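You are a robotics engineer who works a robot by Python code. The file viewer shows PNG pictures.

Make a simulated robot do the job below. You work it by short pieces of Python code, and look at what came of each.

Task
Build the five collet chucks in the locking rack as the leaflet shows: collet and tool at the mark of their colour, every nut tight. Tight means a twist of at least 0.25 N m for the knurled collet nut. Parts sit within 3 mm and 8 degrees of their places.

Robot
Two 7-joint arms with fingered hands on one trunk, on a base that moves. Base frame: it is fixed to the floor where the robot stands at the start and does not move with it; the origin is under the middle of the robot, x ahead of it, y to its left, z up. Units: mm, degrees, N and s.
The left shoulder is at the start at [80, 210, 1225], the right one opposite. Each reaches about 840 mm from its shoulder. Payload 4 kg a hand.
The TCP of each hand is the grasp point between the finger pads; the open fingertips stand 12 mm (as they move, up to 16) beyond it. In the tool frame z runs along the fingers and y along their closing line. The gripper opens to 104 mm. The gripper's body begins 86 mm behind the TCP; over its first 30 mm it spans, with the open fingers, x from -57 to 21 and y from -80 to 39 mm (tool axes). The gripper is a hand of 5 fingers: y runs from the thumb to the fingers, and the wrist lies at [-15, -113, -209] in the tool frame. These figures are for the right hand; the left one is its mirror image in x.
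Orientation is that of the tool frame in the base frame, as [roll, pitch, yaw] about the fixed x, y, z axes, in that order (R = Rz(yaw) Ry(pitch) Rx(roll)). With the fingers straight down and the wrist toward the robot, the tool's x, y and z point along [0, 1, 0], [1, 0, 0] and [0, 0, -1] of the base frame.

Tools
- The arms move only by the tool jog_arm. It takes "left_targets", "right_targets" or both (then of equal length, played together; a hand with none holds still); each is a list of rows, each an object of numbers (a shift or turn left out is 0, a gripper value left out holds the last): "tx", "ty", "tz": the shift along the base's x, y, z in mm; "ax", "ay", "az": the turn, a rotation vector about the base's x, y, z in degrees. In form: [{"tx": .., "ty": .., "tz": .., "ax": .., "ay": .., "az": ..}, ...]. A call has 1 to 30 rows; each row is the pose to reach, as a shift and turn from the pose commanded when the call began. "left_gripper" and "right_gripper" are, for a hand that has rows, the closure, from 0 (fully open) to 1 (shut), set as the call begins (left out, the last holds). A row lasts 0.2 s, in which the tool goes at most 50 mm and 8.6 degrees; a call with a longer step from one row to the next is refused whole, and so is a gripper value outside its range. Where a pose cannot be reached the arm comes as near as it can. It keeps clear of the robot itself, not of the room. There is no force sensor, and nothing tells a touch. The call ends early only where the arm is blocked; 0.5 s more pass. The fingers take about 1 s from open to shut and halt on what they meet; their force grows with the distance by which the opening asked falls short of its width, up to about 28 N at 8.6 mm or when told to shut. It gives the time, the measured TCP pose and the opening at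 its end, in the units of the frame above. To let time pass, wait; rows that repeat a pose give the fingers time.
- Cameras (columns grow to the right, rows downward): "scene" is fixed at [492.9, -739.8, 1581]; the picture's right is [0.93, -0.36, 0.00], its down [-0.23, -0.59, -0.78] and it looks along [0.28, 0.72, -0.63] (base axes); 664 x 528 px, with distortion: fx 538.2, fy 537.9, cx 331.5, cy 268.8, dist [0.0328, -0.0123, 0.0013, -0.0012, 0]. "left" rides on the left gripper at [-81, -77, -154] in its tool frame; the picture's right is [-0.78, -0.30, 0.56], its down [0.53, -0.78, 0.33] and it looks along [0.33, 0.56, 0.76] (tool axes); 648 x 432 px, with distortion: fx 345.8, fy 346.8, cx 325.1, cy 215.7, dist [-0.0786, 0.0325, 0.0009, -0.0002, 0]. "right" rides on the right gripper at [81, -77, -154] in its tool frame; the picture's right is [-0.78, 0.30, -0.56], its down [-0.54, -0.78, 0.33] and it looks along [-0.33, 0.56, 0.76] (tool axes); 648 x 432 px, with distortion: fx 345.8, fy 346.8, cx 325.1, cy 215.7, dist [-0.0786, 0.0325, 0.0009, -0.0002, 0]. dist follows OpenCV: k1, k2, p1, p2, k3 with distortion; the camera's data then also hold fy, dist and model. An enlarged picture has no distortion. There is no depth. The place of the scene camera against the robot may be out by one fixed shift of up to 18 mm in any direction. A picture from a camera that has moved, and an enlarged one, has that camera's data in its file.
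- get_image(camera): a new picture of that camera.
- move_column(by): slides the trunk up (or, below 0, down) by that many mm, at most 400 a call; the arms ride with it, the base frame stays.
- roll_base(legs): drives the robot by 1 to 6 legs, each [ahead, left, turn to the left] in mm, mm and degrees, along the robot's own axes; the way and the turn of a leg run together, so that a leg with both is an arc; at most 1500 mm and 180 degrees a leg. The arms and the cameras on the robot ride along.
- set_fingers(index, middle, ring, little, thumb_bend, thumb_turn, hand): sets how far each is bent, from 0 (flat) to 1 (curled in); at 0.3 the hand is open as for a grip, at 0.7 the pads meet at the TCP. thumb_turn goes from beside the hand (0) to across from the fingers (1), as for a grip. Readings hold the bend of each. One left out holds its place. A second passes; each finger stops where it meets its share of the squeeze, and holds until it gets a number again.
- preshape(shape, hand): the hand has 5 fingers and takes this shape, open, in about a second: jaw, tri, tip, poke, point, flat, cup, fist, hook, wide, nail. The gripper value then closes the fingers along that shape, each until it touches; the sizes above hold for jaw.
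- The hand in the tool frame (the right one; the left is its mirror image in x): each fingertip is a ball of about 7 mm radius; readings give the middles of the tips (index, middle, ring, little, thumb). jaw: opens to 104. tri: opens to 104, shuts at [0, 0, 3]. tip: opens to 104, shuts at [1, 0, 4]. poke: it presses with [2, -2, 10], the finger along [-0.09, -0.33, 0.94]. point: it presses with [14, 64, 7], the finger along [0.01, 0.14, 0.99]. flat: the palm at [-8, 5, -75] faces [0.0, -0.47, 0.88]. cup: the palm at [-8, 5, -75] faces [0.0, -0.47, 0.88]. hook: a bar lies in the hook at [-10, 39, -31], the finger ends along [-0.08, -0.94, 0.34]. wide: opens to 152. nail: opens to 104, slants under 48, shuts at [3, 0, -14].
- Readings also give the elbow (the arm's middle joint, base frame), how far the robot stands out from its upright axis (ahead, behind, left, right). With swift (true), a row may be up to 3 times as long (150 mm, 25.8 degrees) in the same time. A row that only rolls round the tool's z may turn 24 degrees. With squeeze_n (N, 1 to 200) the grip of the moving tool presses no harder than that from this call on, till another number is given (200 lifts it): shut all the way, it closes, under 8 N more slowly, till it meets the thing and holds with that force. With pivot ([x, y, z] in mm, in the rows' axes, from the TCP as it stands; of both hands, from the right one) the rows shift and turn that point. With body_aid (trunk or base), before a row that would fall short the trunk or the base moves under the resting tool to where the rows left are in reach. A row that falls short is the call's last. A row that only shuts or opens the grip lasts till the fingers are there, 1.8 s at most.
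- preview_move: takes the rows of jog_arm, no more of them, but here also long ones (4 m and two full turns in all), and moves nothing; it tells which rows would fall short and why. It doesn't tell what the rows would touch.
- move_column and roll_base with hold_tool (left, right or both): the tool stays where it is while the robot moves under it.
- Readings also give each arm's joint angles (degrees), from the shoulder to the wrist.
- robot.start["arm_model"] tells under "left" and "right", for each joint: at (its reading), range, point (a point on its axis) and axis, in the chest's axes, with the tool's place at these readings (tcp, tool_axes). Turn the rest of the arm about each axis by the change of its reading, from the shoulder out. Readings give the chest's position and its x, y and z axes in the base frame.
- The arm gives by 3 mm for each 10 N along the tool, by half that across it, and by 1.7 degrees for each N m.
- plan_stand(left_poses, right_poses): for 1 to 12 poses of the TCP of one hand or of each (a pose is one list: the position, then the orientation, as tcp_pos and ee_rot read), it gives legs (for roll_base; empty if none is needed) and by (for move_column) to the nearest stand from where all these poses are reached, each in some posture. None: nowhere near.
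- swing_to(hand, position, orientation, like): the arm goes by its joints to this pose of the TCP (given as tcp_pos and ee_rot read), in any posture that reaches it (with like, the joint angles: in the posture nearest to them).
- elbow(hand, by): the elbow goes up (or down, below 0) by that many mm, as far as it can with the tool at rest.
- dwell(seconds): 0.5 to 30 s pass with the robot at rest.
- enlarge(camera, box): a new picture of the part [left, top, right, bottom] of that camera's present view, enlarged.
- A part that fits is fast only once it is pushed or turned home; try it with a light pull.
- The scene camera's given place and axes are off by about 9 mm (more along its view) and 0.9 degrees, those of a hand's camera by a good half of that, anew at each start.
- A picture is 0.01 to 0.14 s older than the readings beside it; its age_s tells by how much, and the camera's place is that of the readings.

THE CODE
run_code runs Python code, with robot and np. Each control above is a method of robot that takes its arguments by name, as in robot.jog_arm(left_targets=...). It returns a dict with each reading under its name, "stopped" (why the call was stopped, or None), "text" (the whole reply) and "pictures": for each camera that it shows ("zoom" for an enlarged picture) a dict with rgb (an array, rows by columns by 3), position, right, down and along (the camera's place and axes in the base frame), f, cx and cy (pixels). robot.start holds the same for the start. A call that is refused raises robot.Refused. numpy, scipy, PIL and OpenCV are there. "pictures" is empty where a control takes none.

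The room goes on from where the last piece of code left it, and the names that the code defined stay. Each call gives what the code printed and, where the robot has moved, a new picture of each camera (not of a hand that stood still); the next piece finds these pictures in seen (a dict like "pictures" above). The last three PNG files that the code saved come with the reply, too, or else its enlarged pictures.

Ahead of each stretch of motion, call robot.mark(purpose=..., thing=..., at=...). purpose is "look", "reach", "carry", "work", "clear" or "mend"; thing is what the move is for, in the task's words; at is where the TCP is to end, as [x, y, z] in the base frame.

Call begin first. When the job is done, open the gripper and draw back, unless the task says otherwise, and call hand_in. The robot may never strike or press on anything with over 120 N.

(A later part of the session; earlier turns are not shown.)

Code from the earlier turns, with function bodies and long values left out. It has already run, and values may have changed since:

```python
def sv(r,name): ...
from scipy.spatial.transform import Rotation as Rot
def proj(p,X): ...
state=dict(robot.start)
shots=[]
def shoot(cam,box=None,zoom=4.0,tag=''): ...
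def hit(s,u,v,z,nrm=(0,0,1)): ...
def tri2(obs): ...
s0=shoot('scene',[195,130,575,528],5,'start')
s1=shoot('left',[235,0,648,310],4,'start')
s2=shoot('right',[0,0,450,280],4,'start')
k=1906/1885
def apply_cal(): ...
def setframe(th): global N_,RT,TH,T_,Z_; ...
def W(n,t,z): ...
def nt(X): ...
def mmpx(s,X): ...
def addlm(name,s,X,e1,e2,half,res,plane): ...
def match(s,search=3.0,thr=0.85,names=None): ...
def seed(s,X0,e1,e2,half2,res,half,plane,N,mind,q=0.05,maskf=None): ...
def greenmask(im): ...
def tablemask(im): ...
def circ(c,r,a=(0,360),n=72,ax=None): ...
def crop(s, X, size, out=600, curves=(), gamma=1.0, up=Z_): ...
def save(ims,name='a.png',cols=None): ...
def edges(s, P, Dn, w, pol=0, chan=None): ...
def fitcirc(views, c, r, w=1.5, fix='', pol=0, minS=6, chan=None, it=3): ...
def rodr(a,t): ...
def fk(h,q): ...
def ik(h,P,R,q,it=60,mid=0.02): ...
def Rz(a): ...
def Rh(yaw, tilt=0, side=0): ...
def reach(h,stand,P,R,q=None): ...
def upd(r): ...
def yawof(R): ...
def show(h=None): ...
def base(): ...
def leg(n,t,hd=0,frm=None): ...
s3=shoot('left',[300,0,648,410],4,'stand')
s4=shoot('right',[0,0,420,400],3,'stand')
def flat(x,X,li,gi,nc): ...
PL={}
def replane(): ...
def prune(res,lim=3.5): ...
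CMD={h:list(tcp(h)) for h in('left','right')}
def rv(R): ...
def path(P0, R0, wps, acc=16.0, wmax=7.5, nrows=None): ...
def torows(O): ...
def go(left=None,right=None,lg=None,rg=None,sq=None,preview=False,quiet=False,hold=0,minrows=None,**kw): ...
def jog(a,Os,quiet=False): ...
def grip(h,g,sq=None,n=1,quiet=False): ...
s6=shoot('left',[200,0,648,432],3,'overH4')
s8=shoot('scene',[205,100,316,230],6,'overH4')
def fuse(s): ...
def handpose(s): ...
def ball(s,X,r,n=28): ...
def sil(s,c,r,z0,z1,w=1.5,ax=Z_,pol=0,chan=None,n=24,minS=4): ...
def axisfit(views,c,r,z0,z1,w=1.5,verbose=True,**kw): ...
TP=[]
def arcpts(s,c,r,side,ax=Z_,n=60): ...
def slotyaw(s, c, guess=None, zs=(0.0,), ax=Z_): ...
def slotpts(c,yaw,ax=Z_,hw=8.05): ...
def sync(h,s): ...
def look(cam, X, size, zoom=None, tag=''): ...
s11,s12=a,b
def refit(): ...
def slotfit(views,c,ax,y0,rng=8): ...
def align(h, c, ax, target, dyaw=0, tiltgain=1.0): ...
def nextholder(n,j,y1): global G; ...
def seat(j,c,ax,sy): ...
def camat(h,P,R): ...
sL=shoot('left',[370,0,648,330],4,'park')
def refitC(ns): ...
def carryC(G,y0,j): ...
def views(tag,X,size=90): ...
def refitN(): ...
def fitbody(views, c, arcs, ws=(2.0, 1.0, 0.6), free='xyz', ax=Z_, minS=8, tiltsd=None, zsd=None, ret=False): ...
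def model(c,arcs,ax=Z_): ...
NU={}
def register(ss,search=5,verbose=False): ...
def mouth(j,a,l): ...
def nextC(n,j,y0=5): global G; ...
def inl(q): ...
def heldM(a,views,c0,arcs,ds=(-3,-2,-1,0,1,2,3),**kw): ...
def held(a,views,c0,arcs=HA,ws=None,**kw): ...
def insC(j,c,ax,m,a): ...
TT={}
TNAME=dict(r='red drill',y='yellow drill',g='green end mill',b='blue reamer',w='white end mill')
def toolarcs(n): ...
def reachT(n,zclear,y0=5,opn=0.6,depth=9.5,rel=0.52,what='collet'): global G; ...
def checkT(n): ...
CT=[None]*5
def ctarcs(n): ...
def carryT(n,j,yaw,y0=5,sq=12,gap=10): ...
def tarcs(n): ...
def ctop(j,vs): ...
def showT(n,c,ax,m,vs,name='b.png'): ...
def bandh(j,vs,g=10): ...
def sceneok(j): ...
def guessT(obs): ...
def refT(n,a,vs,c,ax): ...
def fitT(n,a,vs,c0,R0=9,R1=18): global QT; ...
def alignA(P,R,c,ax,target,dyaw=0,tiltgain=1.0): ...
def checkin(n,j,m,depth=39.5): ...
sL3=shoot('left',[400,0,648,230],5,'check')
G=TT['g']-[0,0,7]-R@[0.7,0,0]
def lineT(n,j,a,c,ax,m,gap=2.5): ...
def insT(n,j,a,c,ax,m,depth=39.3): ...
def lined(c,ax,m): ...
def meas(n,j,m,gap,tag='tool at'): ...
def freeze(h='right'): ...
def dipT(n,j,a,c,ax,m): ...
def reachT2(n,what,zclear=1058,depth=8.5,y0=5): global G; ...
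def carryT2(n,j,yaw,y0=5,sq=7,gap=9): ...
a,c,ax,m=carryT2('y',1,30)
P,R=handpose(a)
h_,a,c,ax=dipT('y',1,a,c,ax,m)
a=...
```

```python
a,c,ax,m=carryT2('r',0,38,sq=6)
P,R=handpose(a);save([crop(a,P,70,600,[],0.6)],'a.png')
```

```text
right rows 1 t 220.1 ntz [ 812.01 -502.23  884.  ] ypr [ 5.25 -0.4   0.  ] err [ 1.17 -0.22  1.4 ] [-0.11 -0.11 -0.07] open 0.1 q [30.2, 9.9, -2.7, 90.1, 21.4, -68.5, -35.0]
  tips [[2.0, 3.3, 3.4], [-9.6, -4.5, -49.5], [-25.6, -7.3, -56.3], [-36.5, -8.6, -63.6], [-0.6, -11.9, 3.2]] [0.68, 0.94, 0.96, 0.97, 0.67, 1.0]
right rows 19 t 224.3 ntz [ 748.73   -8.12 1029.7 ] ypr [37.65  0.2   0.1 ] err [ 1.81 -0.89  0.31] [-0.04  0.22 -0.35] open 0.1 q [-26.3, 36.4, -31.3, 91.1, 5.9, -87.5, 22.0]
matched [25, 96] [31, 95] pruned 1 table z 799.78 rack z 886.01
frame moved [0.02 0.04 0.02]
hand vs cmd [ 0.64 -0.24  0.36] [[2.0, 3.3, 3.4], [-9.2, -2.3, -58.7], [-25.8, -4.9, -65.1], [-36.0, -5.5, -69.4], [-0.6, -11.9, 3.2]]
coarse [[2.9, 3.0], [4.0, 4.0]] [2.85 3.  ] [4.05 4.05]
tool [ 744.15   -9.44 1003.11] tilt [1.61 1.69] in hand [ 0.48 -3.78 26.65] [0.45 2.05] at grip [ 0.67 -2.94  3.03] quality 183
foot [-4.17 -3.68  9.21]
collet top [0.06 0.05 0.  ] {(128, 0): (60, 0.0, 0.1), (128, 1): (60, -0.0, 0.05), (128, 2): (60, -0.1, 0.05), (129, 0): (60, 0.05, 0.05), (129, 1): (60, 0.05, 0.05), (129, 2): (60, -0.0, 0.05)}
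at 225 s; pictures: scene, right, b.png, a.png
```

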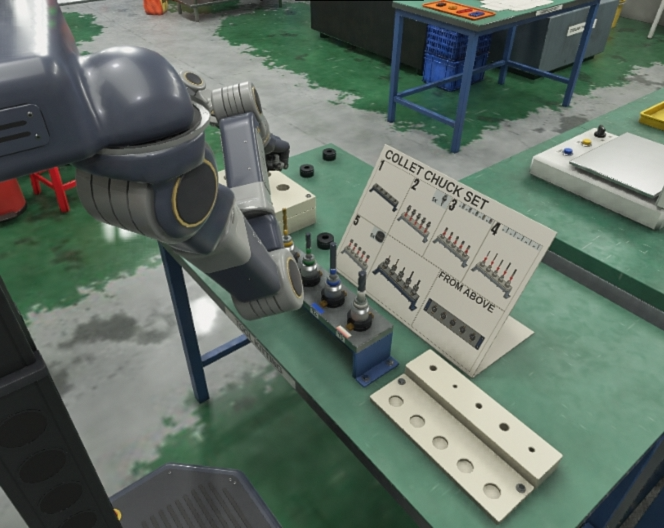

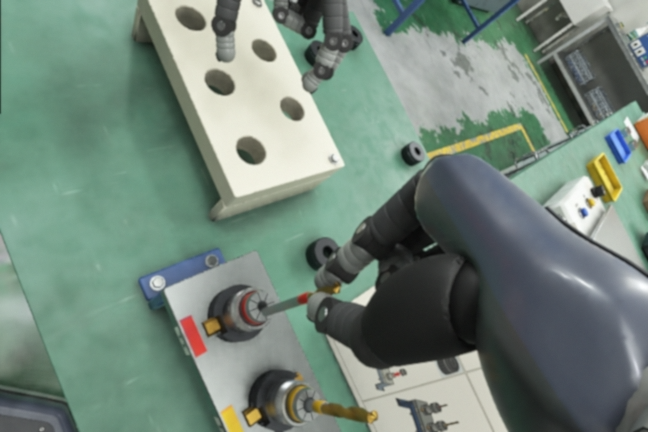

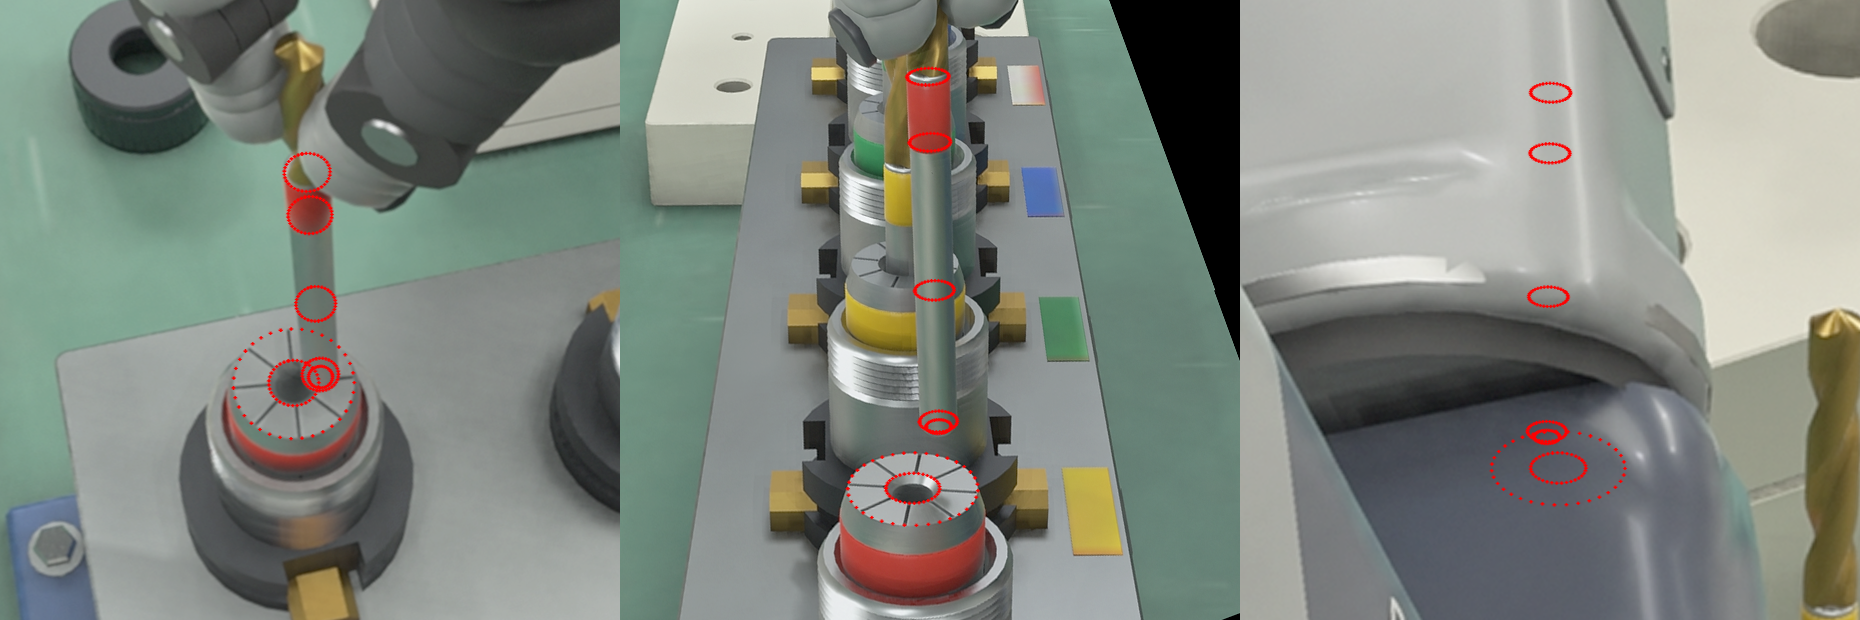

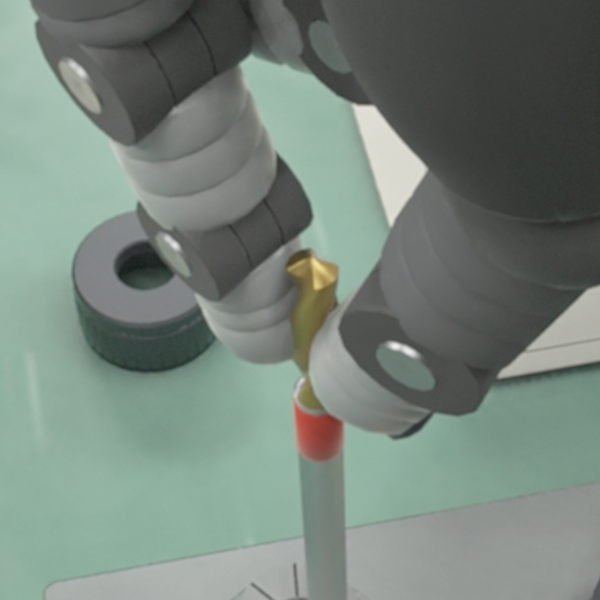

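```python
h_,a,c,ax=dipT('r',0,a,c,ax,m)
zt=PL['table'][1]
for n,u3,u0 in [('a',(1041,937),(647,530)),('b',(468,576),None),('c',(1031,238),None),('d',(206,988),(556,184)),('e',(79,860),(667,104))]:
    print(n,nt(hit(s3,*u3,zt+25)),(lambda o:(nt(o[0]),o[1]))(tri2([(s3,*u3),(s0,u0[0]*k,u0[1]*k)])) if u0 else '')
X=tri2([(s3,1041,937),(s0,647*k,530*k)])[0]
save([crop(s,X-[0,0,12],60,600,[],0.45) for s in (s0,s3,sL3,shots[29])],'a.png',2)
```

```text
sync right [ 0.64 -0.24  0.36] [-0.08  0.26 -0.34]
right rows 5 t 226.7 ntz [ 750.18   -7.1  1019.2 ] ypr [37.64 -2.1   0.4 ] err [ 0.51 -1.15  0.97] [-0.01 -0.08 -0.02] open 0.9 q [-25.5, 33.6, -31.9, 91.5, 4.2, -83.1, 22.0]
matched [26, 96] [29, 95] pruned 1 table z 799.81 rack z 886.05
frame moved [0.04 0.01 0.03]
hand vs cmd [0.33 0.37 0.34] [[2.0, 3.3, 3.4], [-9.2, -2.3, -58.7], [-25.8, -4.9, -65.1], [-36.0, -5.5, -69.4], [-0.6, -11.9, 3.2]]
coarse [[-0.7, -0.3], [0.1, -0.3]] [-0.75 -0.3 ] [ 0.15 -0.3 ]
tool [747.35  -6.85 991.76] tilt [0.12 0.19] in hand [ 0.46 -3.83 26.7 ] [0.43 2.25] at grip [ 0.64 -2.89  2.9 ] quality 178
foot [ 0.23  0.12 -2.2 ]
sync right [0.33 0.37 0.34] [-0.09 -0.06  0.04]
right rows 5 t 228.0 ntz [750.44  -6.24 980.9 ] ypr [37.63 -2.5   0.4 ] err [ 0.83 -0.28 -0.59] [ 0.13 -0.21 -0.06] open 0.9 q [-24.7, 29.2, -32.6, 89.2, 2.2, -76.4, 21.7]
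matched [22, 91] [24, 91] pruned 2 table z 799.81 rack z 886.05
frame moved [-0.03 -0.    0.01]
hand vs cmd [ 0.58 -0.49  0.02]
band above collet [ 0.32 -0.31 10.97] 115
a [916.     1.81 824.81] (array([916.21,   1.67, 823.61]), [0.13, 0.13])
b [1209.75   94.34  824.81] 
c [1182.65 -175.12  824.81] 
d [1088.83  312.79  824.81] (array([1089.68,  313.18,  823.65]), [0.17, 0.17])
e [1204.41  353.79  824.81] (array([1205.29,  354.12,  824.  ]), [0.22, 0.22])
at 228 s; pictures: scene, right, b.png, c.png, a.png
```

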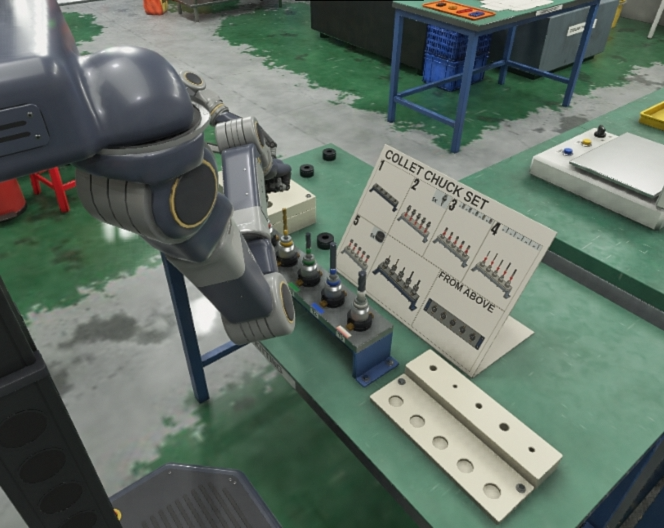

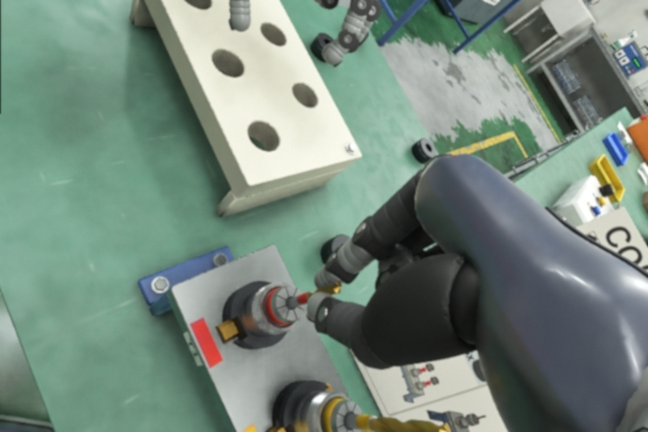

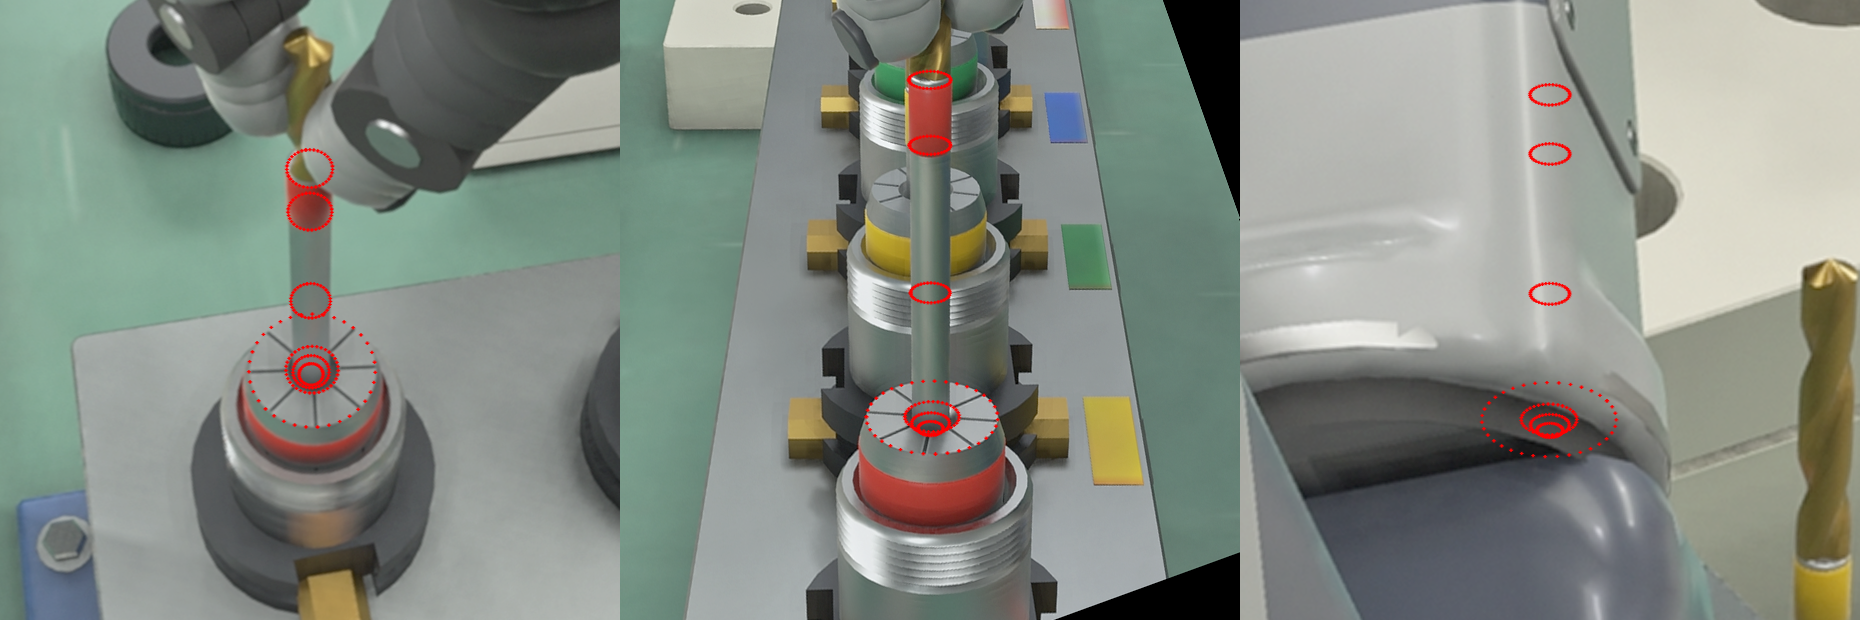

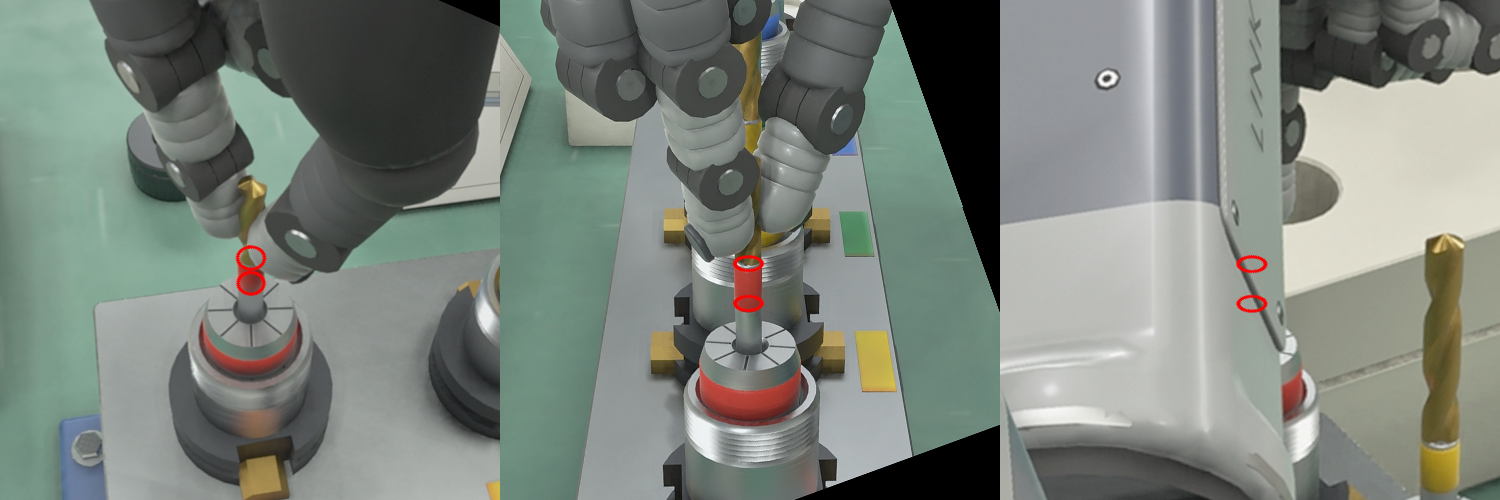

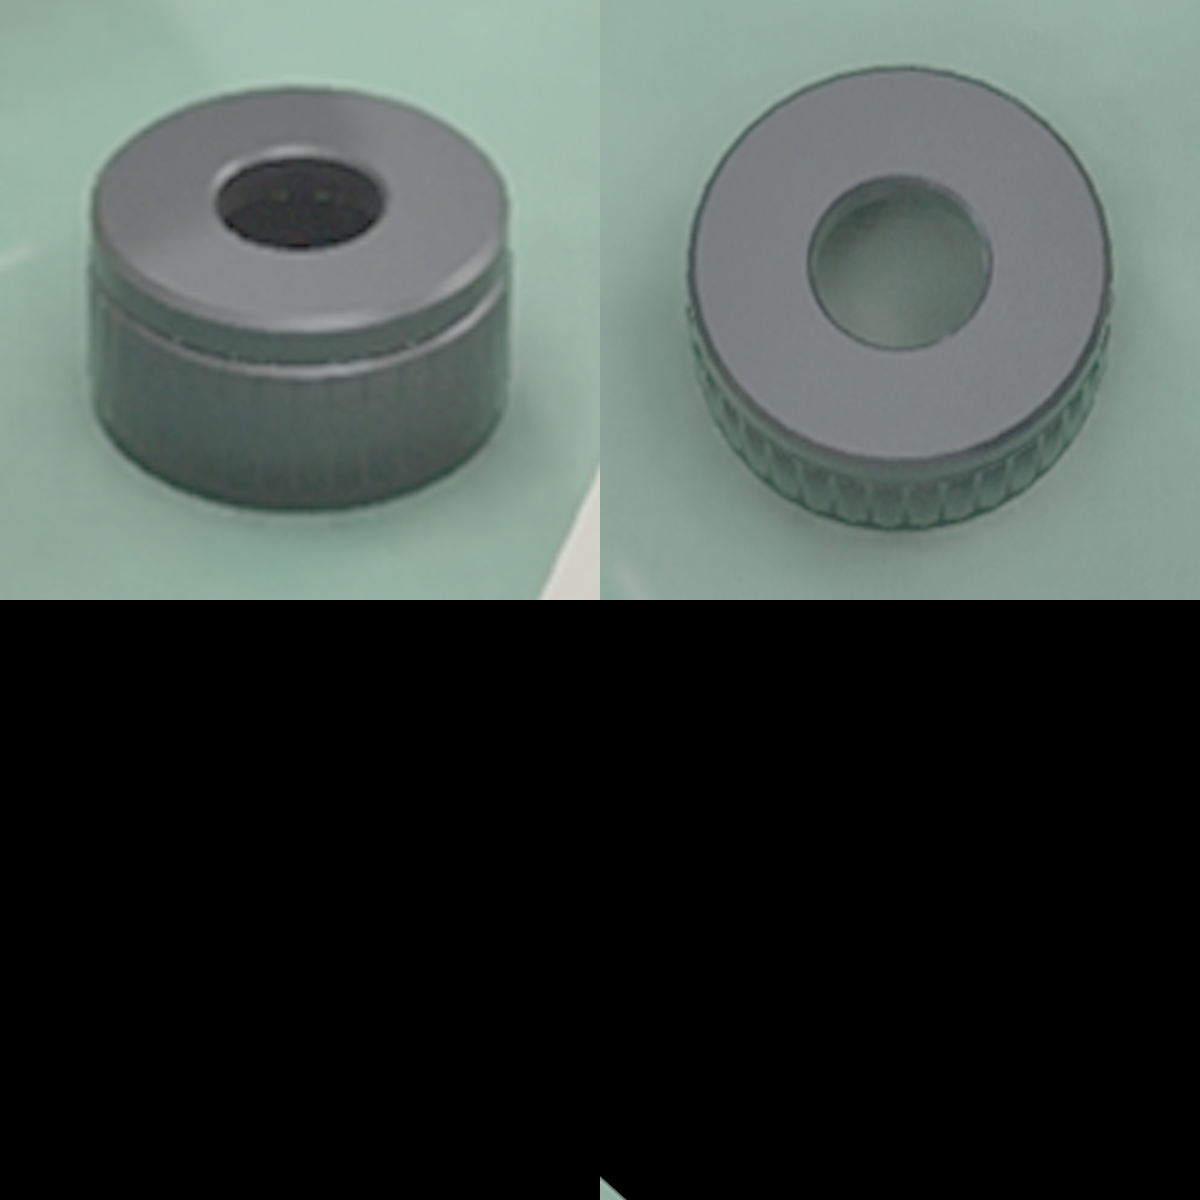

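```python
sF=shoot('scene',None,2,'full');apply_cal()
save([sF],'a.png')
z=robot.enlarge(camera='scene',box=[370,0,620,160]);sv(z,'b.png')
print('leaflet top L',(lambda o:(nt(o[0]),o[1]))(tri2([(s3,1031,178),(s0,944*k,70*k)])))
print('leaflet base',nt(hit(s3,985,584,zt+2)),nt(hit(s3,1350,942,zt+2)))
print('table',nt(hit(s0,677*k,64*k,zt)),nt(hit(s3,560,425,zt)),nt(hit(s3,1100,30,zt)),nt(hit(s3,100,1245,zt)),nt(hit(s1,1200,940,zt)))
print('stand',[nt(hit(s3,*u,877)) for u in((724,935),(180,1243),(320,1630),(1005,1337))])
print('bench',(lambda o:(nt(o[0]),o[1]))(tri2([(s3,584,253),(s1,277,148)])))
print(base())
```

```text
leaflet top L (array([1021.78,  -73.17, 1064.2 ]), [0.29, 0.29])
leaflet base [1063.42  -74.16  801.81] [872.09 -74.71 801.81]
table [1276.72  433.9   799.81] [1276.84   12.86  799.81] [1277.22 -270.58  799.81] [1007.31  432.12  799.81] [618.24  31.03 799.81]
stand [array([956.82,  92.64, 877.  ]), array([957.13, 351.19, 877.  ]), array([798.47, 351.21, 877.  ]), array([797.46,  92.46, 877.  ])]
bench (array([1321.1 ,  -40.  ,  846.04]), [0.55, 0.55])
[ 332.56 -168.81   -0.15 1319.5 ]
at 228 s; pictures: a.png, b.png
```

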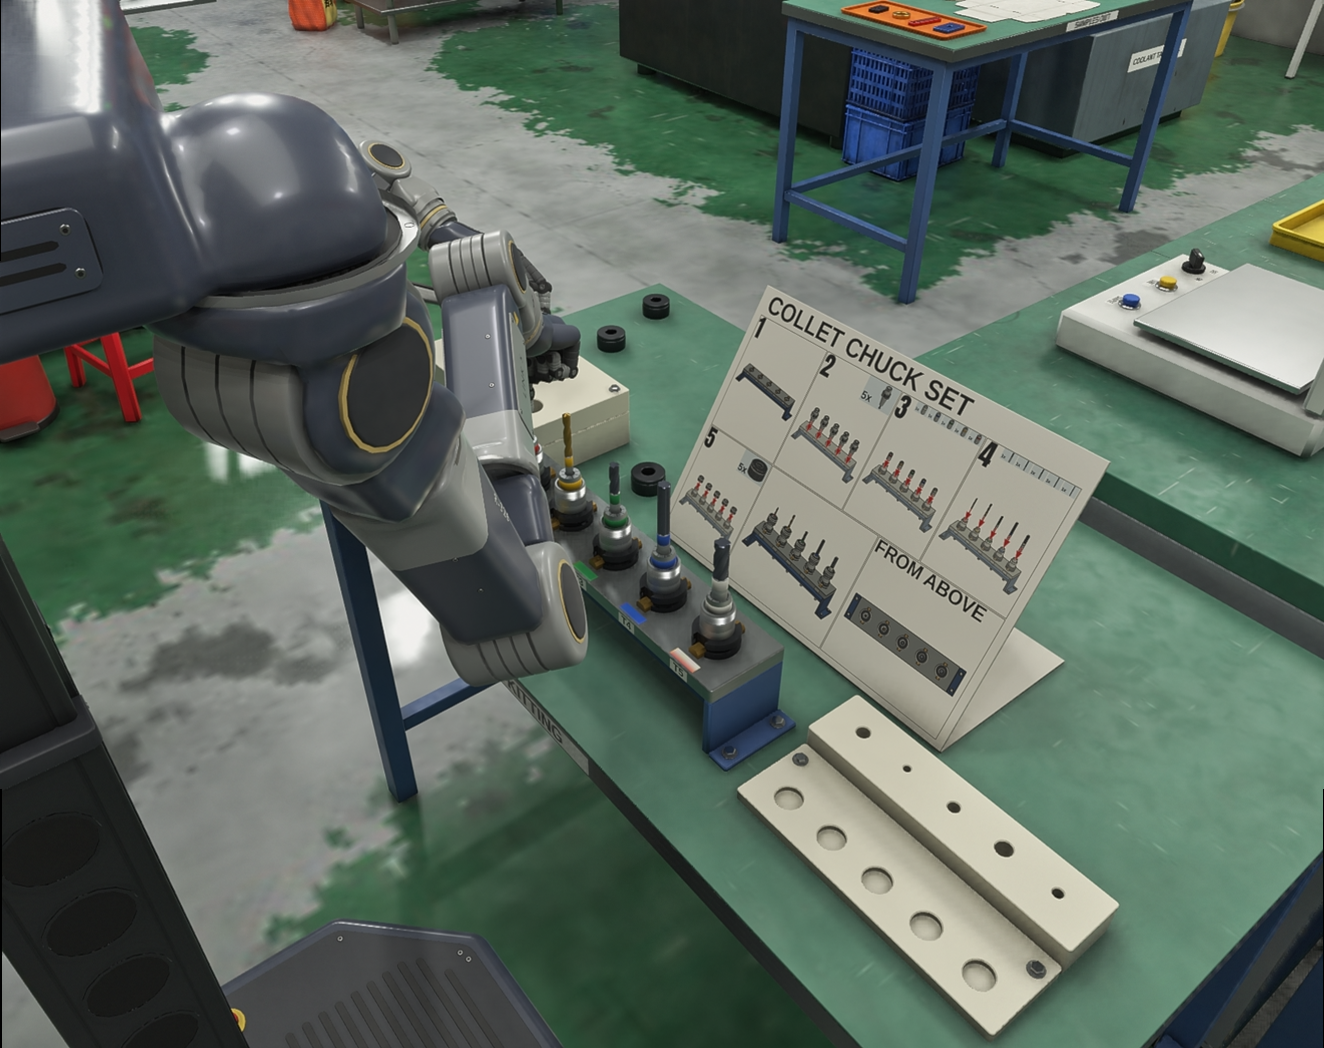

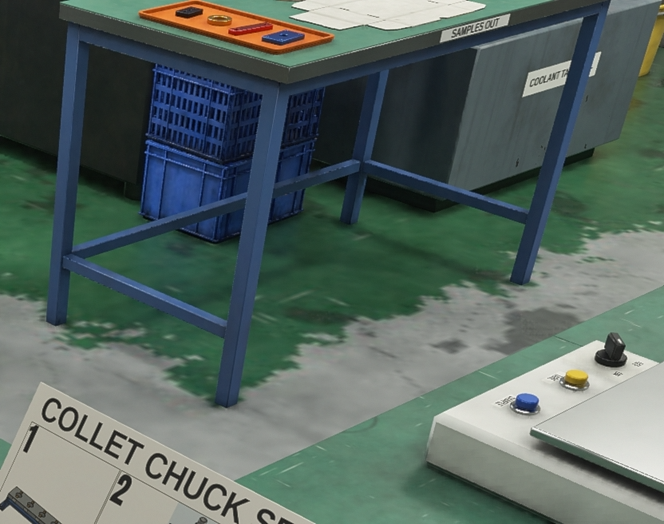

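```python
for u in((90,710),(228,1000),(255,1047),(0,535),(75,680)):
    print(u,[nt(hit(sF,*u,t_,T_)).round().tolist() for t_ in(-250,-169,-90)])
for u in((335,920),(480,938),(560,1047),(225,985)): print(u,[nt(hit(sF,*u,z_)).round().tolist() for z_ in(200,250,300)])
print('leg',nt(hit(sF,400,803,0)),nt(hit(sF,417,793,0)))
NA3=[(21,-0.8,(100,260),1),(8.9,0,(-60,60),1),(21,-24,(-70,70),1)]
for n,g,vs in [('a',(916.2,1.7),[s0,s1,s3]),('b',(1210.5,94.3),[s1,s3,s6]),('c',(1183.5,-175.5),[sL,s4]),('d',(1089.7,313.2),[s0,s3,s6]),('e',(1205.3,354.1),[s0,s6])]:
    c,_,q=fitbody(vs,W(*g,zt+24),NA3,ws=(2,1,.6),free='xy' if n=='c' else 'xyz');NU[n]=c;print(n,nt(c),q)
def rpy(R): return Rot.from_matrix(R).as_euler('xyz',degrees=True).tolist()
for n,y in(('b',0),('c',-70),('e',10)):
    print(n,robot.plan_stand(left_poses=[(NU[n]-[0,0,8]).tolist()+rpy(Rh(y))])['text'])
```

```text
(90, 710) [[270.0, -250.0, 1059.0], [271.0, -169.0, 988.0], [272.0, -90.0, 918.0]]
(228, 1000) [[269.0, -250.0, 697.0], [270.0, -169.0, 576.0], [271.0, -90.0, 457.0]]
(255, 1047) [[272.0, -250.0, 610.0], [273.0, -169.0, 477.0], [275.0, -90.0, 347.0]]
(0, 535) [[268.0, -250.0, 1204.0], [268.0, -169.0, 1152.0], [269.0, -90.0, 1102.0]]
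(75, 680) [[270.0, -250.0, 1087.0], [271.0, -169.0, 1020.0], [271.0, -90.0, 954.0]]
(335, 920) [[434.0, 103.0, 200.0], [428.0, 69.0, 250.0], [422.0, 35.0, 300.0]]
(480, 938) [[581.0, -47.0, 200.0], [570.0, -76.0, 250.0], [558.0, -104.0, 300.0]]
(560, 1047) [[583.0, -242.0, 200.0], [571.0, -264.0, 250.0], [560.0, -285.0, 300.0]]
(225, 985) [[277.0, 105.0, 200.0], [276.0, 71.0, 250.0], [276.0, 36.0, 300.0]]
leg [650.64 382.84   0.  ] [685.06 383.75   0.  ]
a [916.09   1.75 823.92] {(0, 0): (60, -0.04, 0.01), (0, 1): (60, 0.04, 0.01), (0, 2): (59, -0.12, 0.01), (1, 0): (60, -0.04, 0.05), (1, 1): (60, -0.01, 0.0), (1, 2): (57, -0.17, 0.04), (3, 0): (60, -0.08, 0.04), (3, 1): (60, 0.23, 0.01), (3, 2): (60, -0.18, 0.0)}
b [1210.3    94.11  824.16] {(1, 0): (60, -0.02, 0.01), (1, 1): (60, -0.03, 0.01), (1, 2): (59, -0.03, 0.0), (3, 0): (60, -0.03, 0.01), (3, 1): (60, 0.04, 0.0), (3, 2): (51, -0.12, 0.0), (6, 0): (60, -0.18, 0.0), (6, 1): (60, 0.08, 0.0), (6, 2): (60, -0.23, 0.0)}
c [1183.22 -175.55  823.81] {(4, 0): (60, -0.02, 0.0), (4, 1): (60, -0.03, 0.0), (4, 2): (5, -0.03, 0.05)}
d [1089.31  313.33  824.13] {(0, 0): (60, -0.01, 0.04), (0, 1): (60, 0.02, 0.01), (0, 2): (60, -0.03, 0.01), (3, 0): (60, -0.05, 0.01), (3, 1): (60, 0.05, 0.0), (3, 2): (59, -0.11, 0.01), (6, 0): (60, -0.1, 0.04), (6, 1): (60, -0.01, 0.04), (6, 2): (44, -0.16, 0.01)}
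e [1205.33  354.24  824.38] {(0, 0): (60, -0.03, 0.01), (0, 1): (60, -0.02, 0.0), (0, 2): (60, -0.02, 0.0), (6, 0): (60, -0.08, 0.03), (6, 1): (60, 0.04, 0.0), (6, 2): (45, -0.12, 0.01)}
b legs: [[225.0, 0.0, 0.0]]
by: -200.0
c legs: [[300.0, 0.0, 0.0]]
by: -200.0
e legs: [[300.0, 150.0, 0.0]]
by: -100.0
at 228 s; pictures: scene
```

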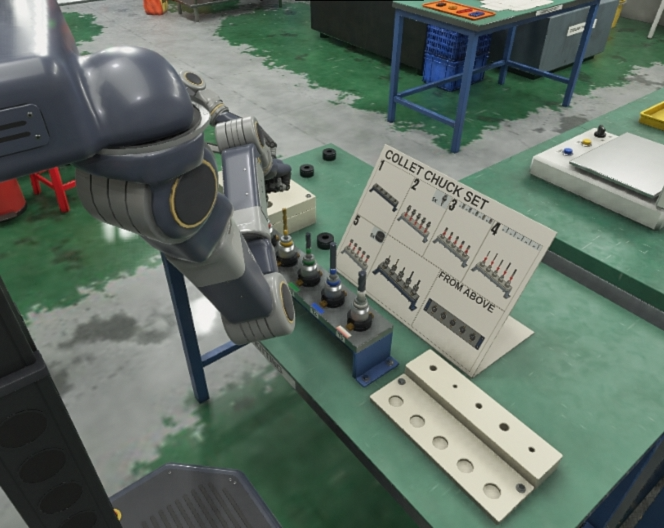

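```python
P,R=handpose(shots[[s['id'] for s in shots if s['cam']=='right'][-1]])
l=shoot('left',[400,0,648,230],3,'hand');fuse(l);apply_cal()
def axis_marks(P,R): return [(np.array([P+R@[0,0,-z] for z in range(0,101,10)]),(255,255,0)),(np.array([P+R@[-8,5,-75]]),(0,255,255))]
im=[crop(l,P+[0,0,55],220,800,axis_marks(P,R),0.6)]
Pl,Rl=handpose(l);b=look('scene',Pl+Rl@[0,0,-60],220,6)
im.append(crop(b,Pl+Rl@[0,0,-60],220,800,axis_marks(Pl,Rl),0.6))
save(im,'a.png')
P6,R6=handpose(s6);P2,R2=handpose(s2);P11,R11=handpose(s11)
save([crop(s8,P6+[0,0,55],200,700,axis_marks(P6,R6),0.6),crop(s0,P2+[0,0,55],200,700,axis_marks(P2,R2),0.6),crop(s6,P6+[0,0,45],200,700,axis_marks(P6,R6),0.6)],'b.png')
```

```text
at 228 s; pictures: a.png
```

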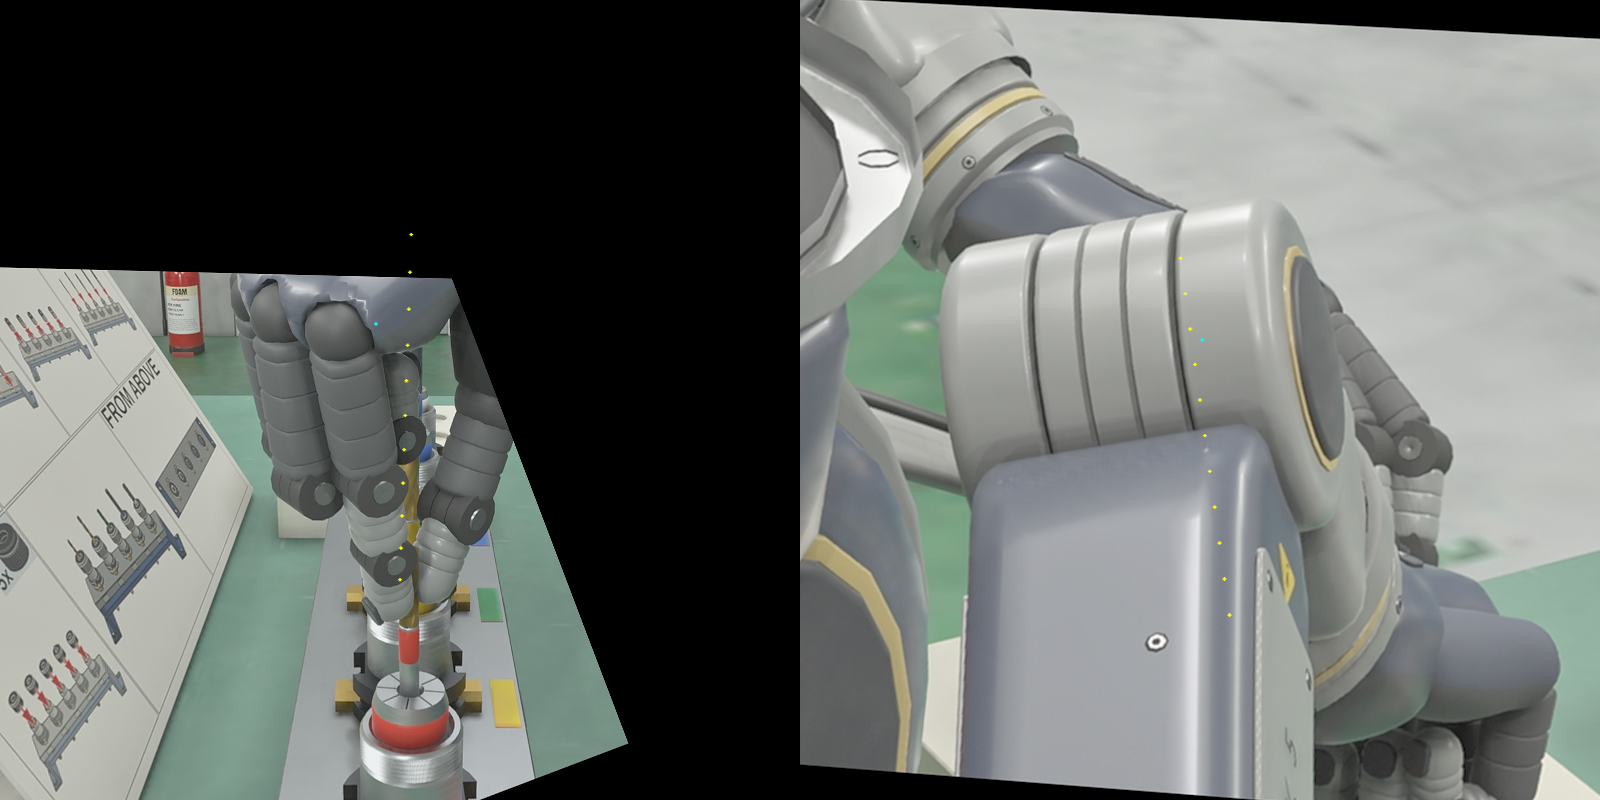

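View /workdir/runs/start0/b.png

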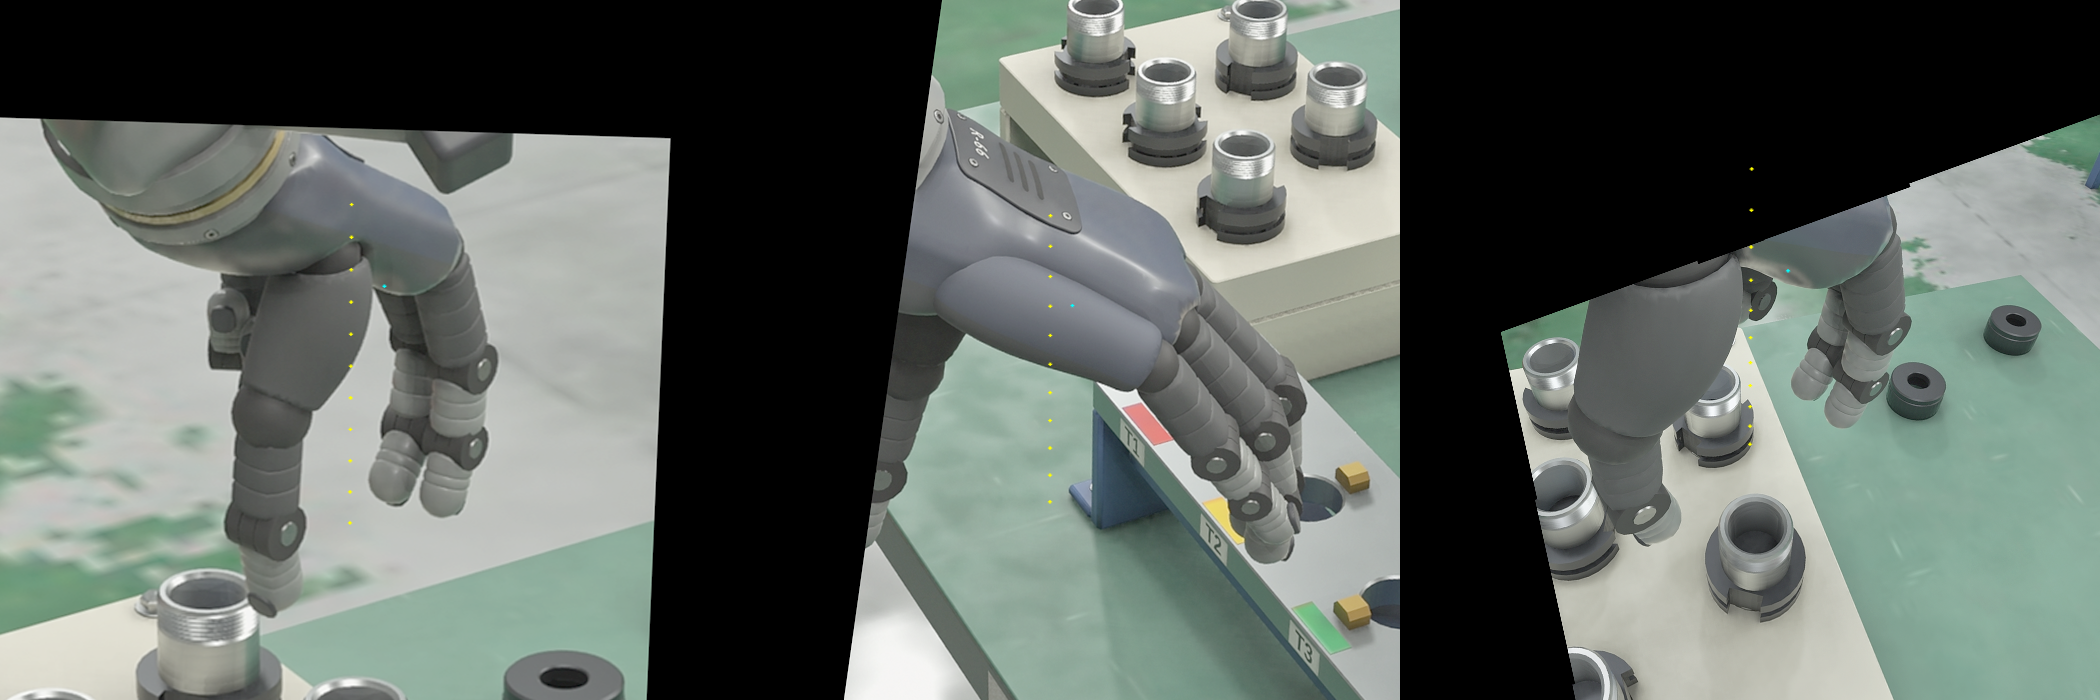

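```python
import itertools
def segd(A,B,Q):
    d=B-A;u=np.clip((Q-A)@d/(d@d+1e-9),0,1);return np.linalg.norm(Q-A-u[:,None]*d,axis=1)
def box(n0,n1,t0,t1,z,st_=15): return np.array([[n,t,z] for n in np.arange(n0,n1+1,st_) for t in np.arange(t0,t1+1,st_)])
OB=dict(leaf=np.array([[872+150*u,t,801+263*u] for u in np.linspace(0,1,25) for t in np.linspace(-492,-73,35)]),
 tools=np.array([[747.5,-7-78*j,z] for j,zt_ in enumerate((990,1015,999,1020,1004)) for z in np.arange(zt_,900,-10)]),
 rack=box(703,793,-365,40,886),stand=box(797,957,92,352,877),table=box(617,1277,-780,434,800,30),bench=box(1321,1500,-800,-40,846,30))
def clear(h,pp,P,R):
    sx=-1 if h=='left' else 1;Pn=nt(P);Rn=RT.T@R;cam=Pn+Rn@[81*sx,-77,-154];hb=Pn+Rn@[-15*sx,-55,-130]
    caps=dict(upper=(pp[1],pp[3],65),fore=(pp[3],pp[5],55),wrist=(pp[5],hb,52),cam=(cam,cam+1e-3,35))
    return min((round(float(segd(A,B,Q).min()-r)),kk,o) for kk,(A,B,r) in caps.items() for o,Q in OB.items())
def stand(): b_=base();return (b_[0],b_[1],b_[2],b_[3])
def simulate(h,st,poses,q,step=25):
    out=[];P0,R0=poses[0]
    for P1,R1 in poses[1:]:
        w=rv(R1@R0.T);n=int(max(np.linalg.norm(P1-P0)/step,np.linalg.norm(w)/6))+1;worst=(1e9,);em=0
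        for u in np.linspace(0,1,n+1)[1:]:
            P=P0+(P1-P0)*u;R=Rot.from_rotvec(np.radians(w*u)).as_matrix()@R0;q,e,pp=reach(h,st,P,R,q);worst=min(worst,clear(h,pp,P,R));em=max(em,e)
        out.append((q,em,pp,worst));print('  ',nt(P1).round(),yawof(R1).round(),'err %.0f'%em,q.round(),'elbow',pp[3].round(),worst);P0,R0=P1,R1
    return q
ptsR=np.array([c+[0,0,z] for c in(TP[0],TP[4]) for z in(35,175)])
for P,yw,tl,sd in [((835,-560,968),38,15,32),((800,-580,990),35,20,35),((780,-600,990),35,25,35),((790,-590,1000),30,25,40)]:
    R=Rh(yw,tl,sd);p=camat('right',W(*P),R);q,e,pp=reach('right',stand(),W(*P),R,[45,20,0,90,25,-75,-40]);q2,e2,pp2=reach('right',(620,-10,0,1400),W(*P),R,q)
    print(P,'cam',nt(p['position']).round(),'err %.1f %.1f'%(e,e2),q.round(),pp[3].round(),pp[5].round(),pp2[3].round(),proj(p,ptsR).round().astype(int).tolist(),clear('right',pp,W(*P),R))
Ga=NU['a']-[0,0,3];A5=CT[4]+[0,0,95]
q=simulate('left',stand(),[CMD['left'],(W(900,40,960),Rh(-50)),(Ga,Rh(-50)),(W(916,2,1070),Rh(-50)),(W(748,-319,1070),Rh(30)),(CT[4],Rh(30)),(CT[4],Rh(-45)),(CT[4],Rh(-120))],state['left_joint angles'])
```

```text
(835, -560, 968) cam [ 749. -638. 1116.] err 0.1 11.8 [  45.   55.   -2.   26.   58. -103.  -73.] [ 574. -545. 1130.] [ 790. -752. 1102.] [ 719. -473. 1238.] [[49, 55], [-2, -75], [87, 167], [19, -16]] (195, 'wrist', 'leaf')
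(800, -580, 990) cam [ 706. -667. 1127.] err 0.0 26.9 [  50.   51.   -1.   32.   62. -110.  -71.] [ 550. -551. 1117.] [ 743. -781. 1104.] [ 695. -498. 1282.] [[73, 100], [42, -3], [122, 191], [85, 44]] (212, 'wrist', 'table')
(780, -600, 990) cam [ 676. -694. 1115.] err 0.0 47.6 [  54.   53.   -0.   27.   64. -112.  -77.] [ 541. -564. 1122.] [ 715. -807. 1090.] [ 679. -498. 1284.] [[86, 112], [67, 18], [135, 190], [115, 52]] (204, 'wrist', 'table')
(790, -590, 1000) cam [ 687. -687. 1123.] err 0.0 44.8 [  53.   52.    1.   29.   66. -112.  -70.] [ 543. -558. 1118.] [ 719. -800. 1089.] [ 669. -499. 1290.] [[70, 147], [43, 56], [124, 225], [91, 90]] (206, 'wrist', 'table')
   [900.  40. 960.] [-50.   0.   0.] err 0 [ 48.  52. -68.  71.  70. -65. -40.] elbow [ 554.  224. 1131.] (106, 'cam', 'tools')
   [916.   2. 821.] [-50.   0.   0.] err 0 [ 33.  44. -66.  47.  72. -48. -55.] elbow [ 570.  166. 1099.] (24, 'cam', 'tools')
   [ 916.    2. 1070.] [-50.   0.   0.] err 0 [ 40.  63. -62.  75.  72. -74. -27.] elbow [ 601.  224. 1178.] (25, 'cam', 'tools')
   [ 748. -319. 1070.] [30.  0.  0.] err 0 [ -25.   79.  -83.   70.   45. -112.  117.] elbow [ 685.  -66. 1261.] (129, 'wrist', 'tools')
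   [ 747. -319.  944.] [30.  0.  0.] err 0 [-27.  70. -96.  62.  44. -97. 124.] elbow [ 671.  -71. 1221.] (39, 'wrist', 'tools')
   [ 747. -319.  944.] [-45.   0.   0.] err 0 [   2.   66. -100.   85.   36.  -54.   55.] elbow [ 684.   68. 1202.] (16, 'wrist', 'tools')
   [ 747. -319.  944.] [-120.    0.    0.] err 0 [ -5.  63. -79.  55.  96. -68. -71.] elbow [ 676.   36. 1180.] (6, 'wrist', 'tools')
at 228 s; pictures: none, as the robot has not moved
```

```python
sync('left',shots[[s['id'] for s in shots if s['cam']=='left' and s['tag'].startswith('tool in')][-1]])
P,R=CMD['right'];PKR=(W(800,-530,992),Rh(30,22,38))
wr=[(np.r_[P[:2],1066],R,30,30),(W(775,-380,1066),Rh(32,10,18),45,70),(*PKR,45)]
Ga=NU['a']-[0,0,7];wl=[(W(900,60,985),Rh(-48,3,-6),45,45),(Ga+[0,0,70],Rh(-50),45,25),(Ga,Rh(-50),22)]
go(wl,wr,preview=True)
robot.mark(purpose='clear',thing='red drill',at=PKR[0].tolist())
grip('right',0.7,quiet=True)
robot.mark(purpose='reach',thing='collet nut',at=Ga.tolist())
go(wl,wr,lg=0.38)
def shot(cam,box,zoom,tag):
    s=shoot(cam,box,zoom,tag);fuse(s)
    if cam!='scene': s['tips']=np.array(state[cam+'_fingertips'])
    return s
a=shot('left',[230,0,648,432],3,'at nut a');rr=shot('right',[0,0,300,260],5,'park R');register([a,rr]);P,R=handpose(a)
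print('nut in hand',R.T@(NU['a']-P),a['tips'].tolist(),nt(state['left_elbow']),nt(state['right_elbow']))
sS3=shoot('scene',[240,190,385,335],6,'tools in');apply_cal();save([rr],'a.png');save([sS3],'b.png')
```

```text
sync left [0.04 1.37 0.12] [0.06 0.07 0.23]
17 every row is in reach
left fingertips at the last pose, as now bent (base frame): [[903.0, 236.0, 812.0], [912.0, 252.0, 813.0], [884.0, 289.0, 872.0], [890.0, 299.0, 878.0], [845.0, 285.0, 814.0]]
right fingertips at the last pose, as now bent (base frame): [[919.0, -271.0, 992.0], [938.0, -320.0, 1029.0], [950.0, -331.0, 1024.0], [959.0, -339.0, 1020.0], [911.0, -283.0, 986.0]]
left rows 17 t 234.1 ntz [915.27   0.13 816.  ] ypr [-49.85   0.1   -0.  ] err [-0.82 -1.62 -0.92] [0.08 0.06 0.15] open 63.7 q [34.3, 44.2, -68.8, 48.1, 73.1, -46.4, -53.5]
right rows 17 t 234.1 ntz [ 801.85 -530.08  993.2 ] ypr [ 29.96 -22.07  38.24] err [ 1.85 -0.08  1.2 ] [0.22 0.05 0.05] open 32.7 q [44.2, 39.9, 8.8, 50.2, 61.9, -111.1, -61.1]
matched [8, 69] [8, 67] pruned 0 table z 799.56 rack z 885.78
frame moved [-0.15  0.08 -0.27]
nut in hand [ 1.41 -0.54 -7.73] [[-8.7, 39.8, 3.6], [8.6, 39.0, 2.9], [25.2, -6.8, -56.2], [36.2, -7.7, -61.7], [0.1, -40.6, 2.7]] [ 569.22  171.64 1099.3 ] [ 538.79 -499.89 1077.4 ]
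at 234 s; pictures: scene, right, left, a.png, b.png
```

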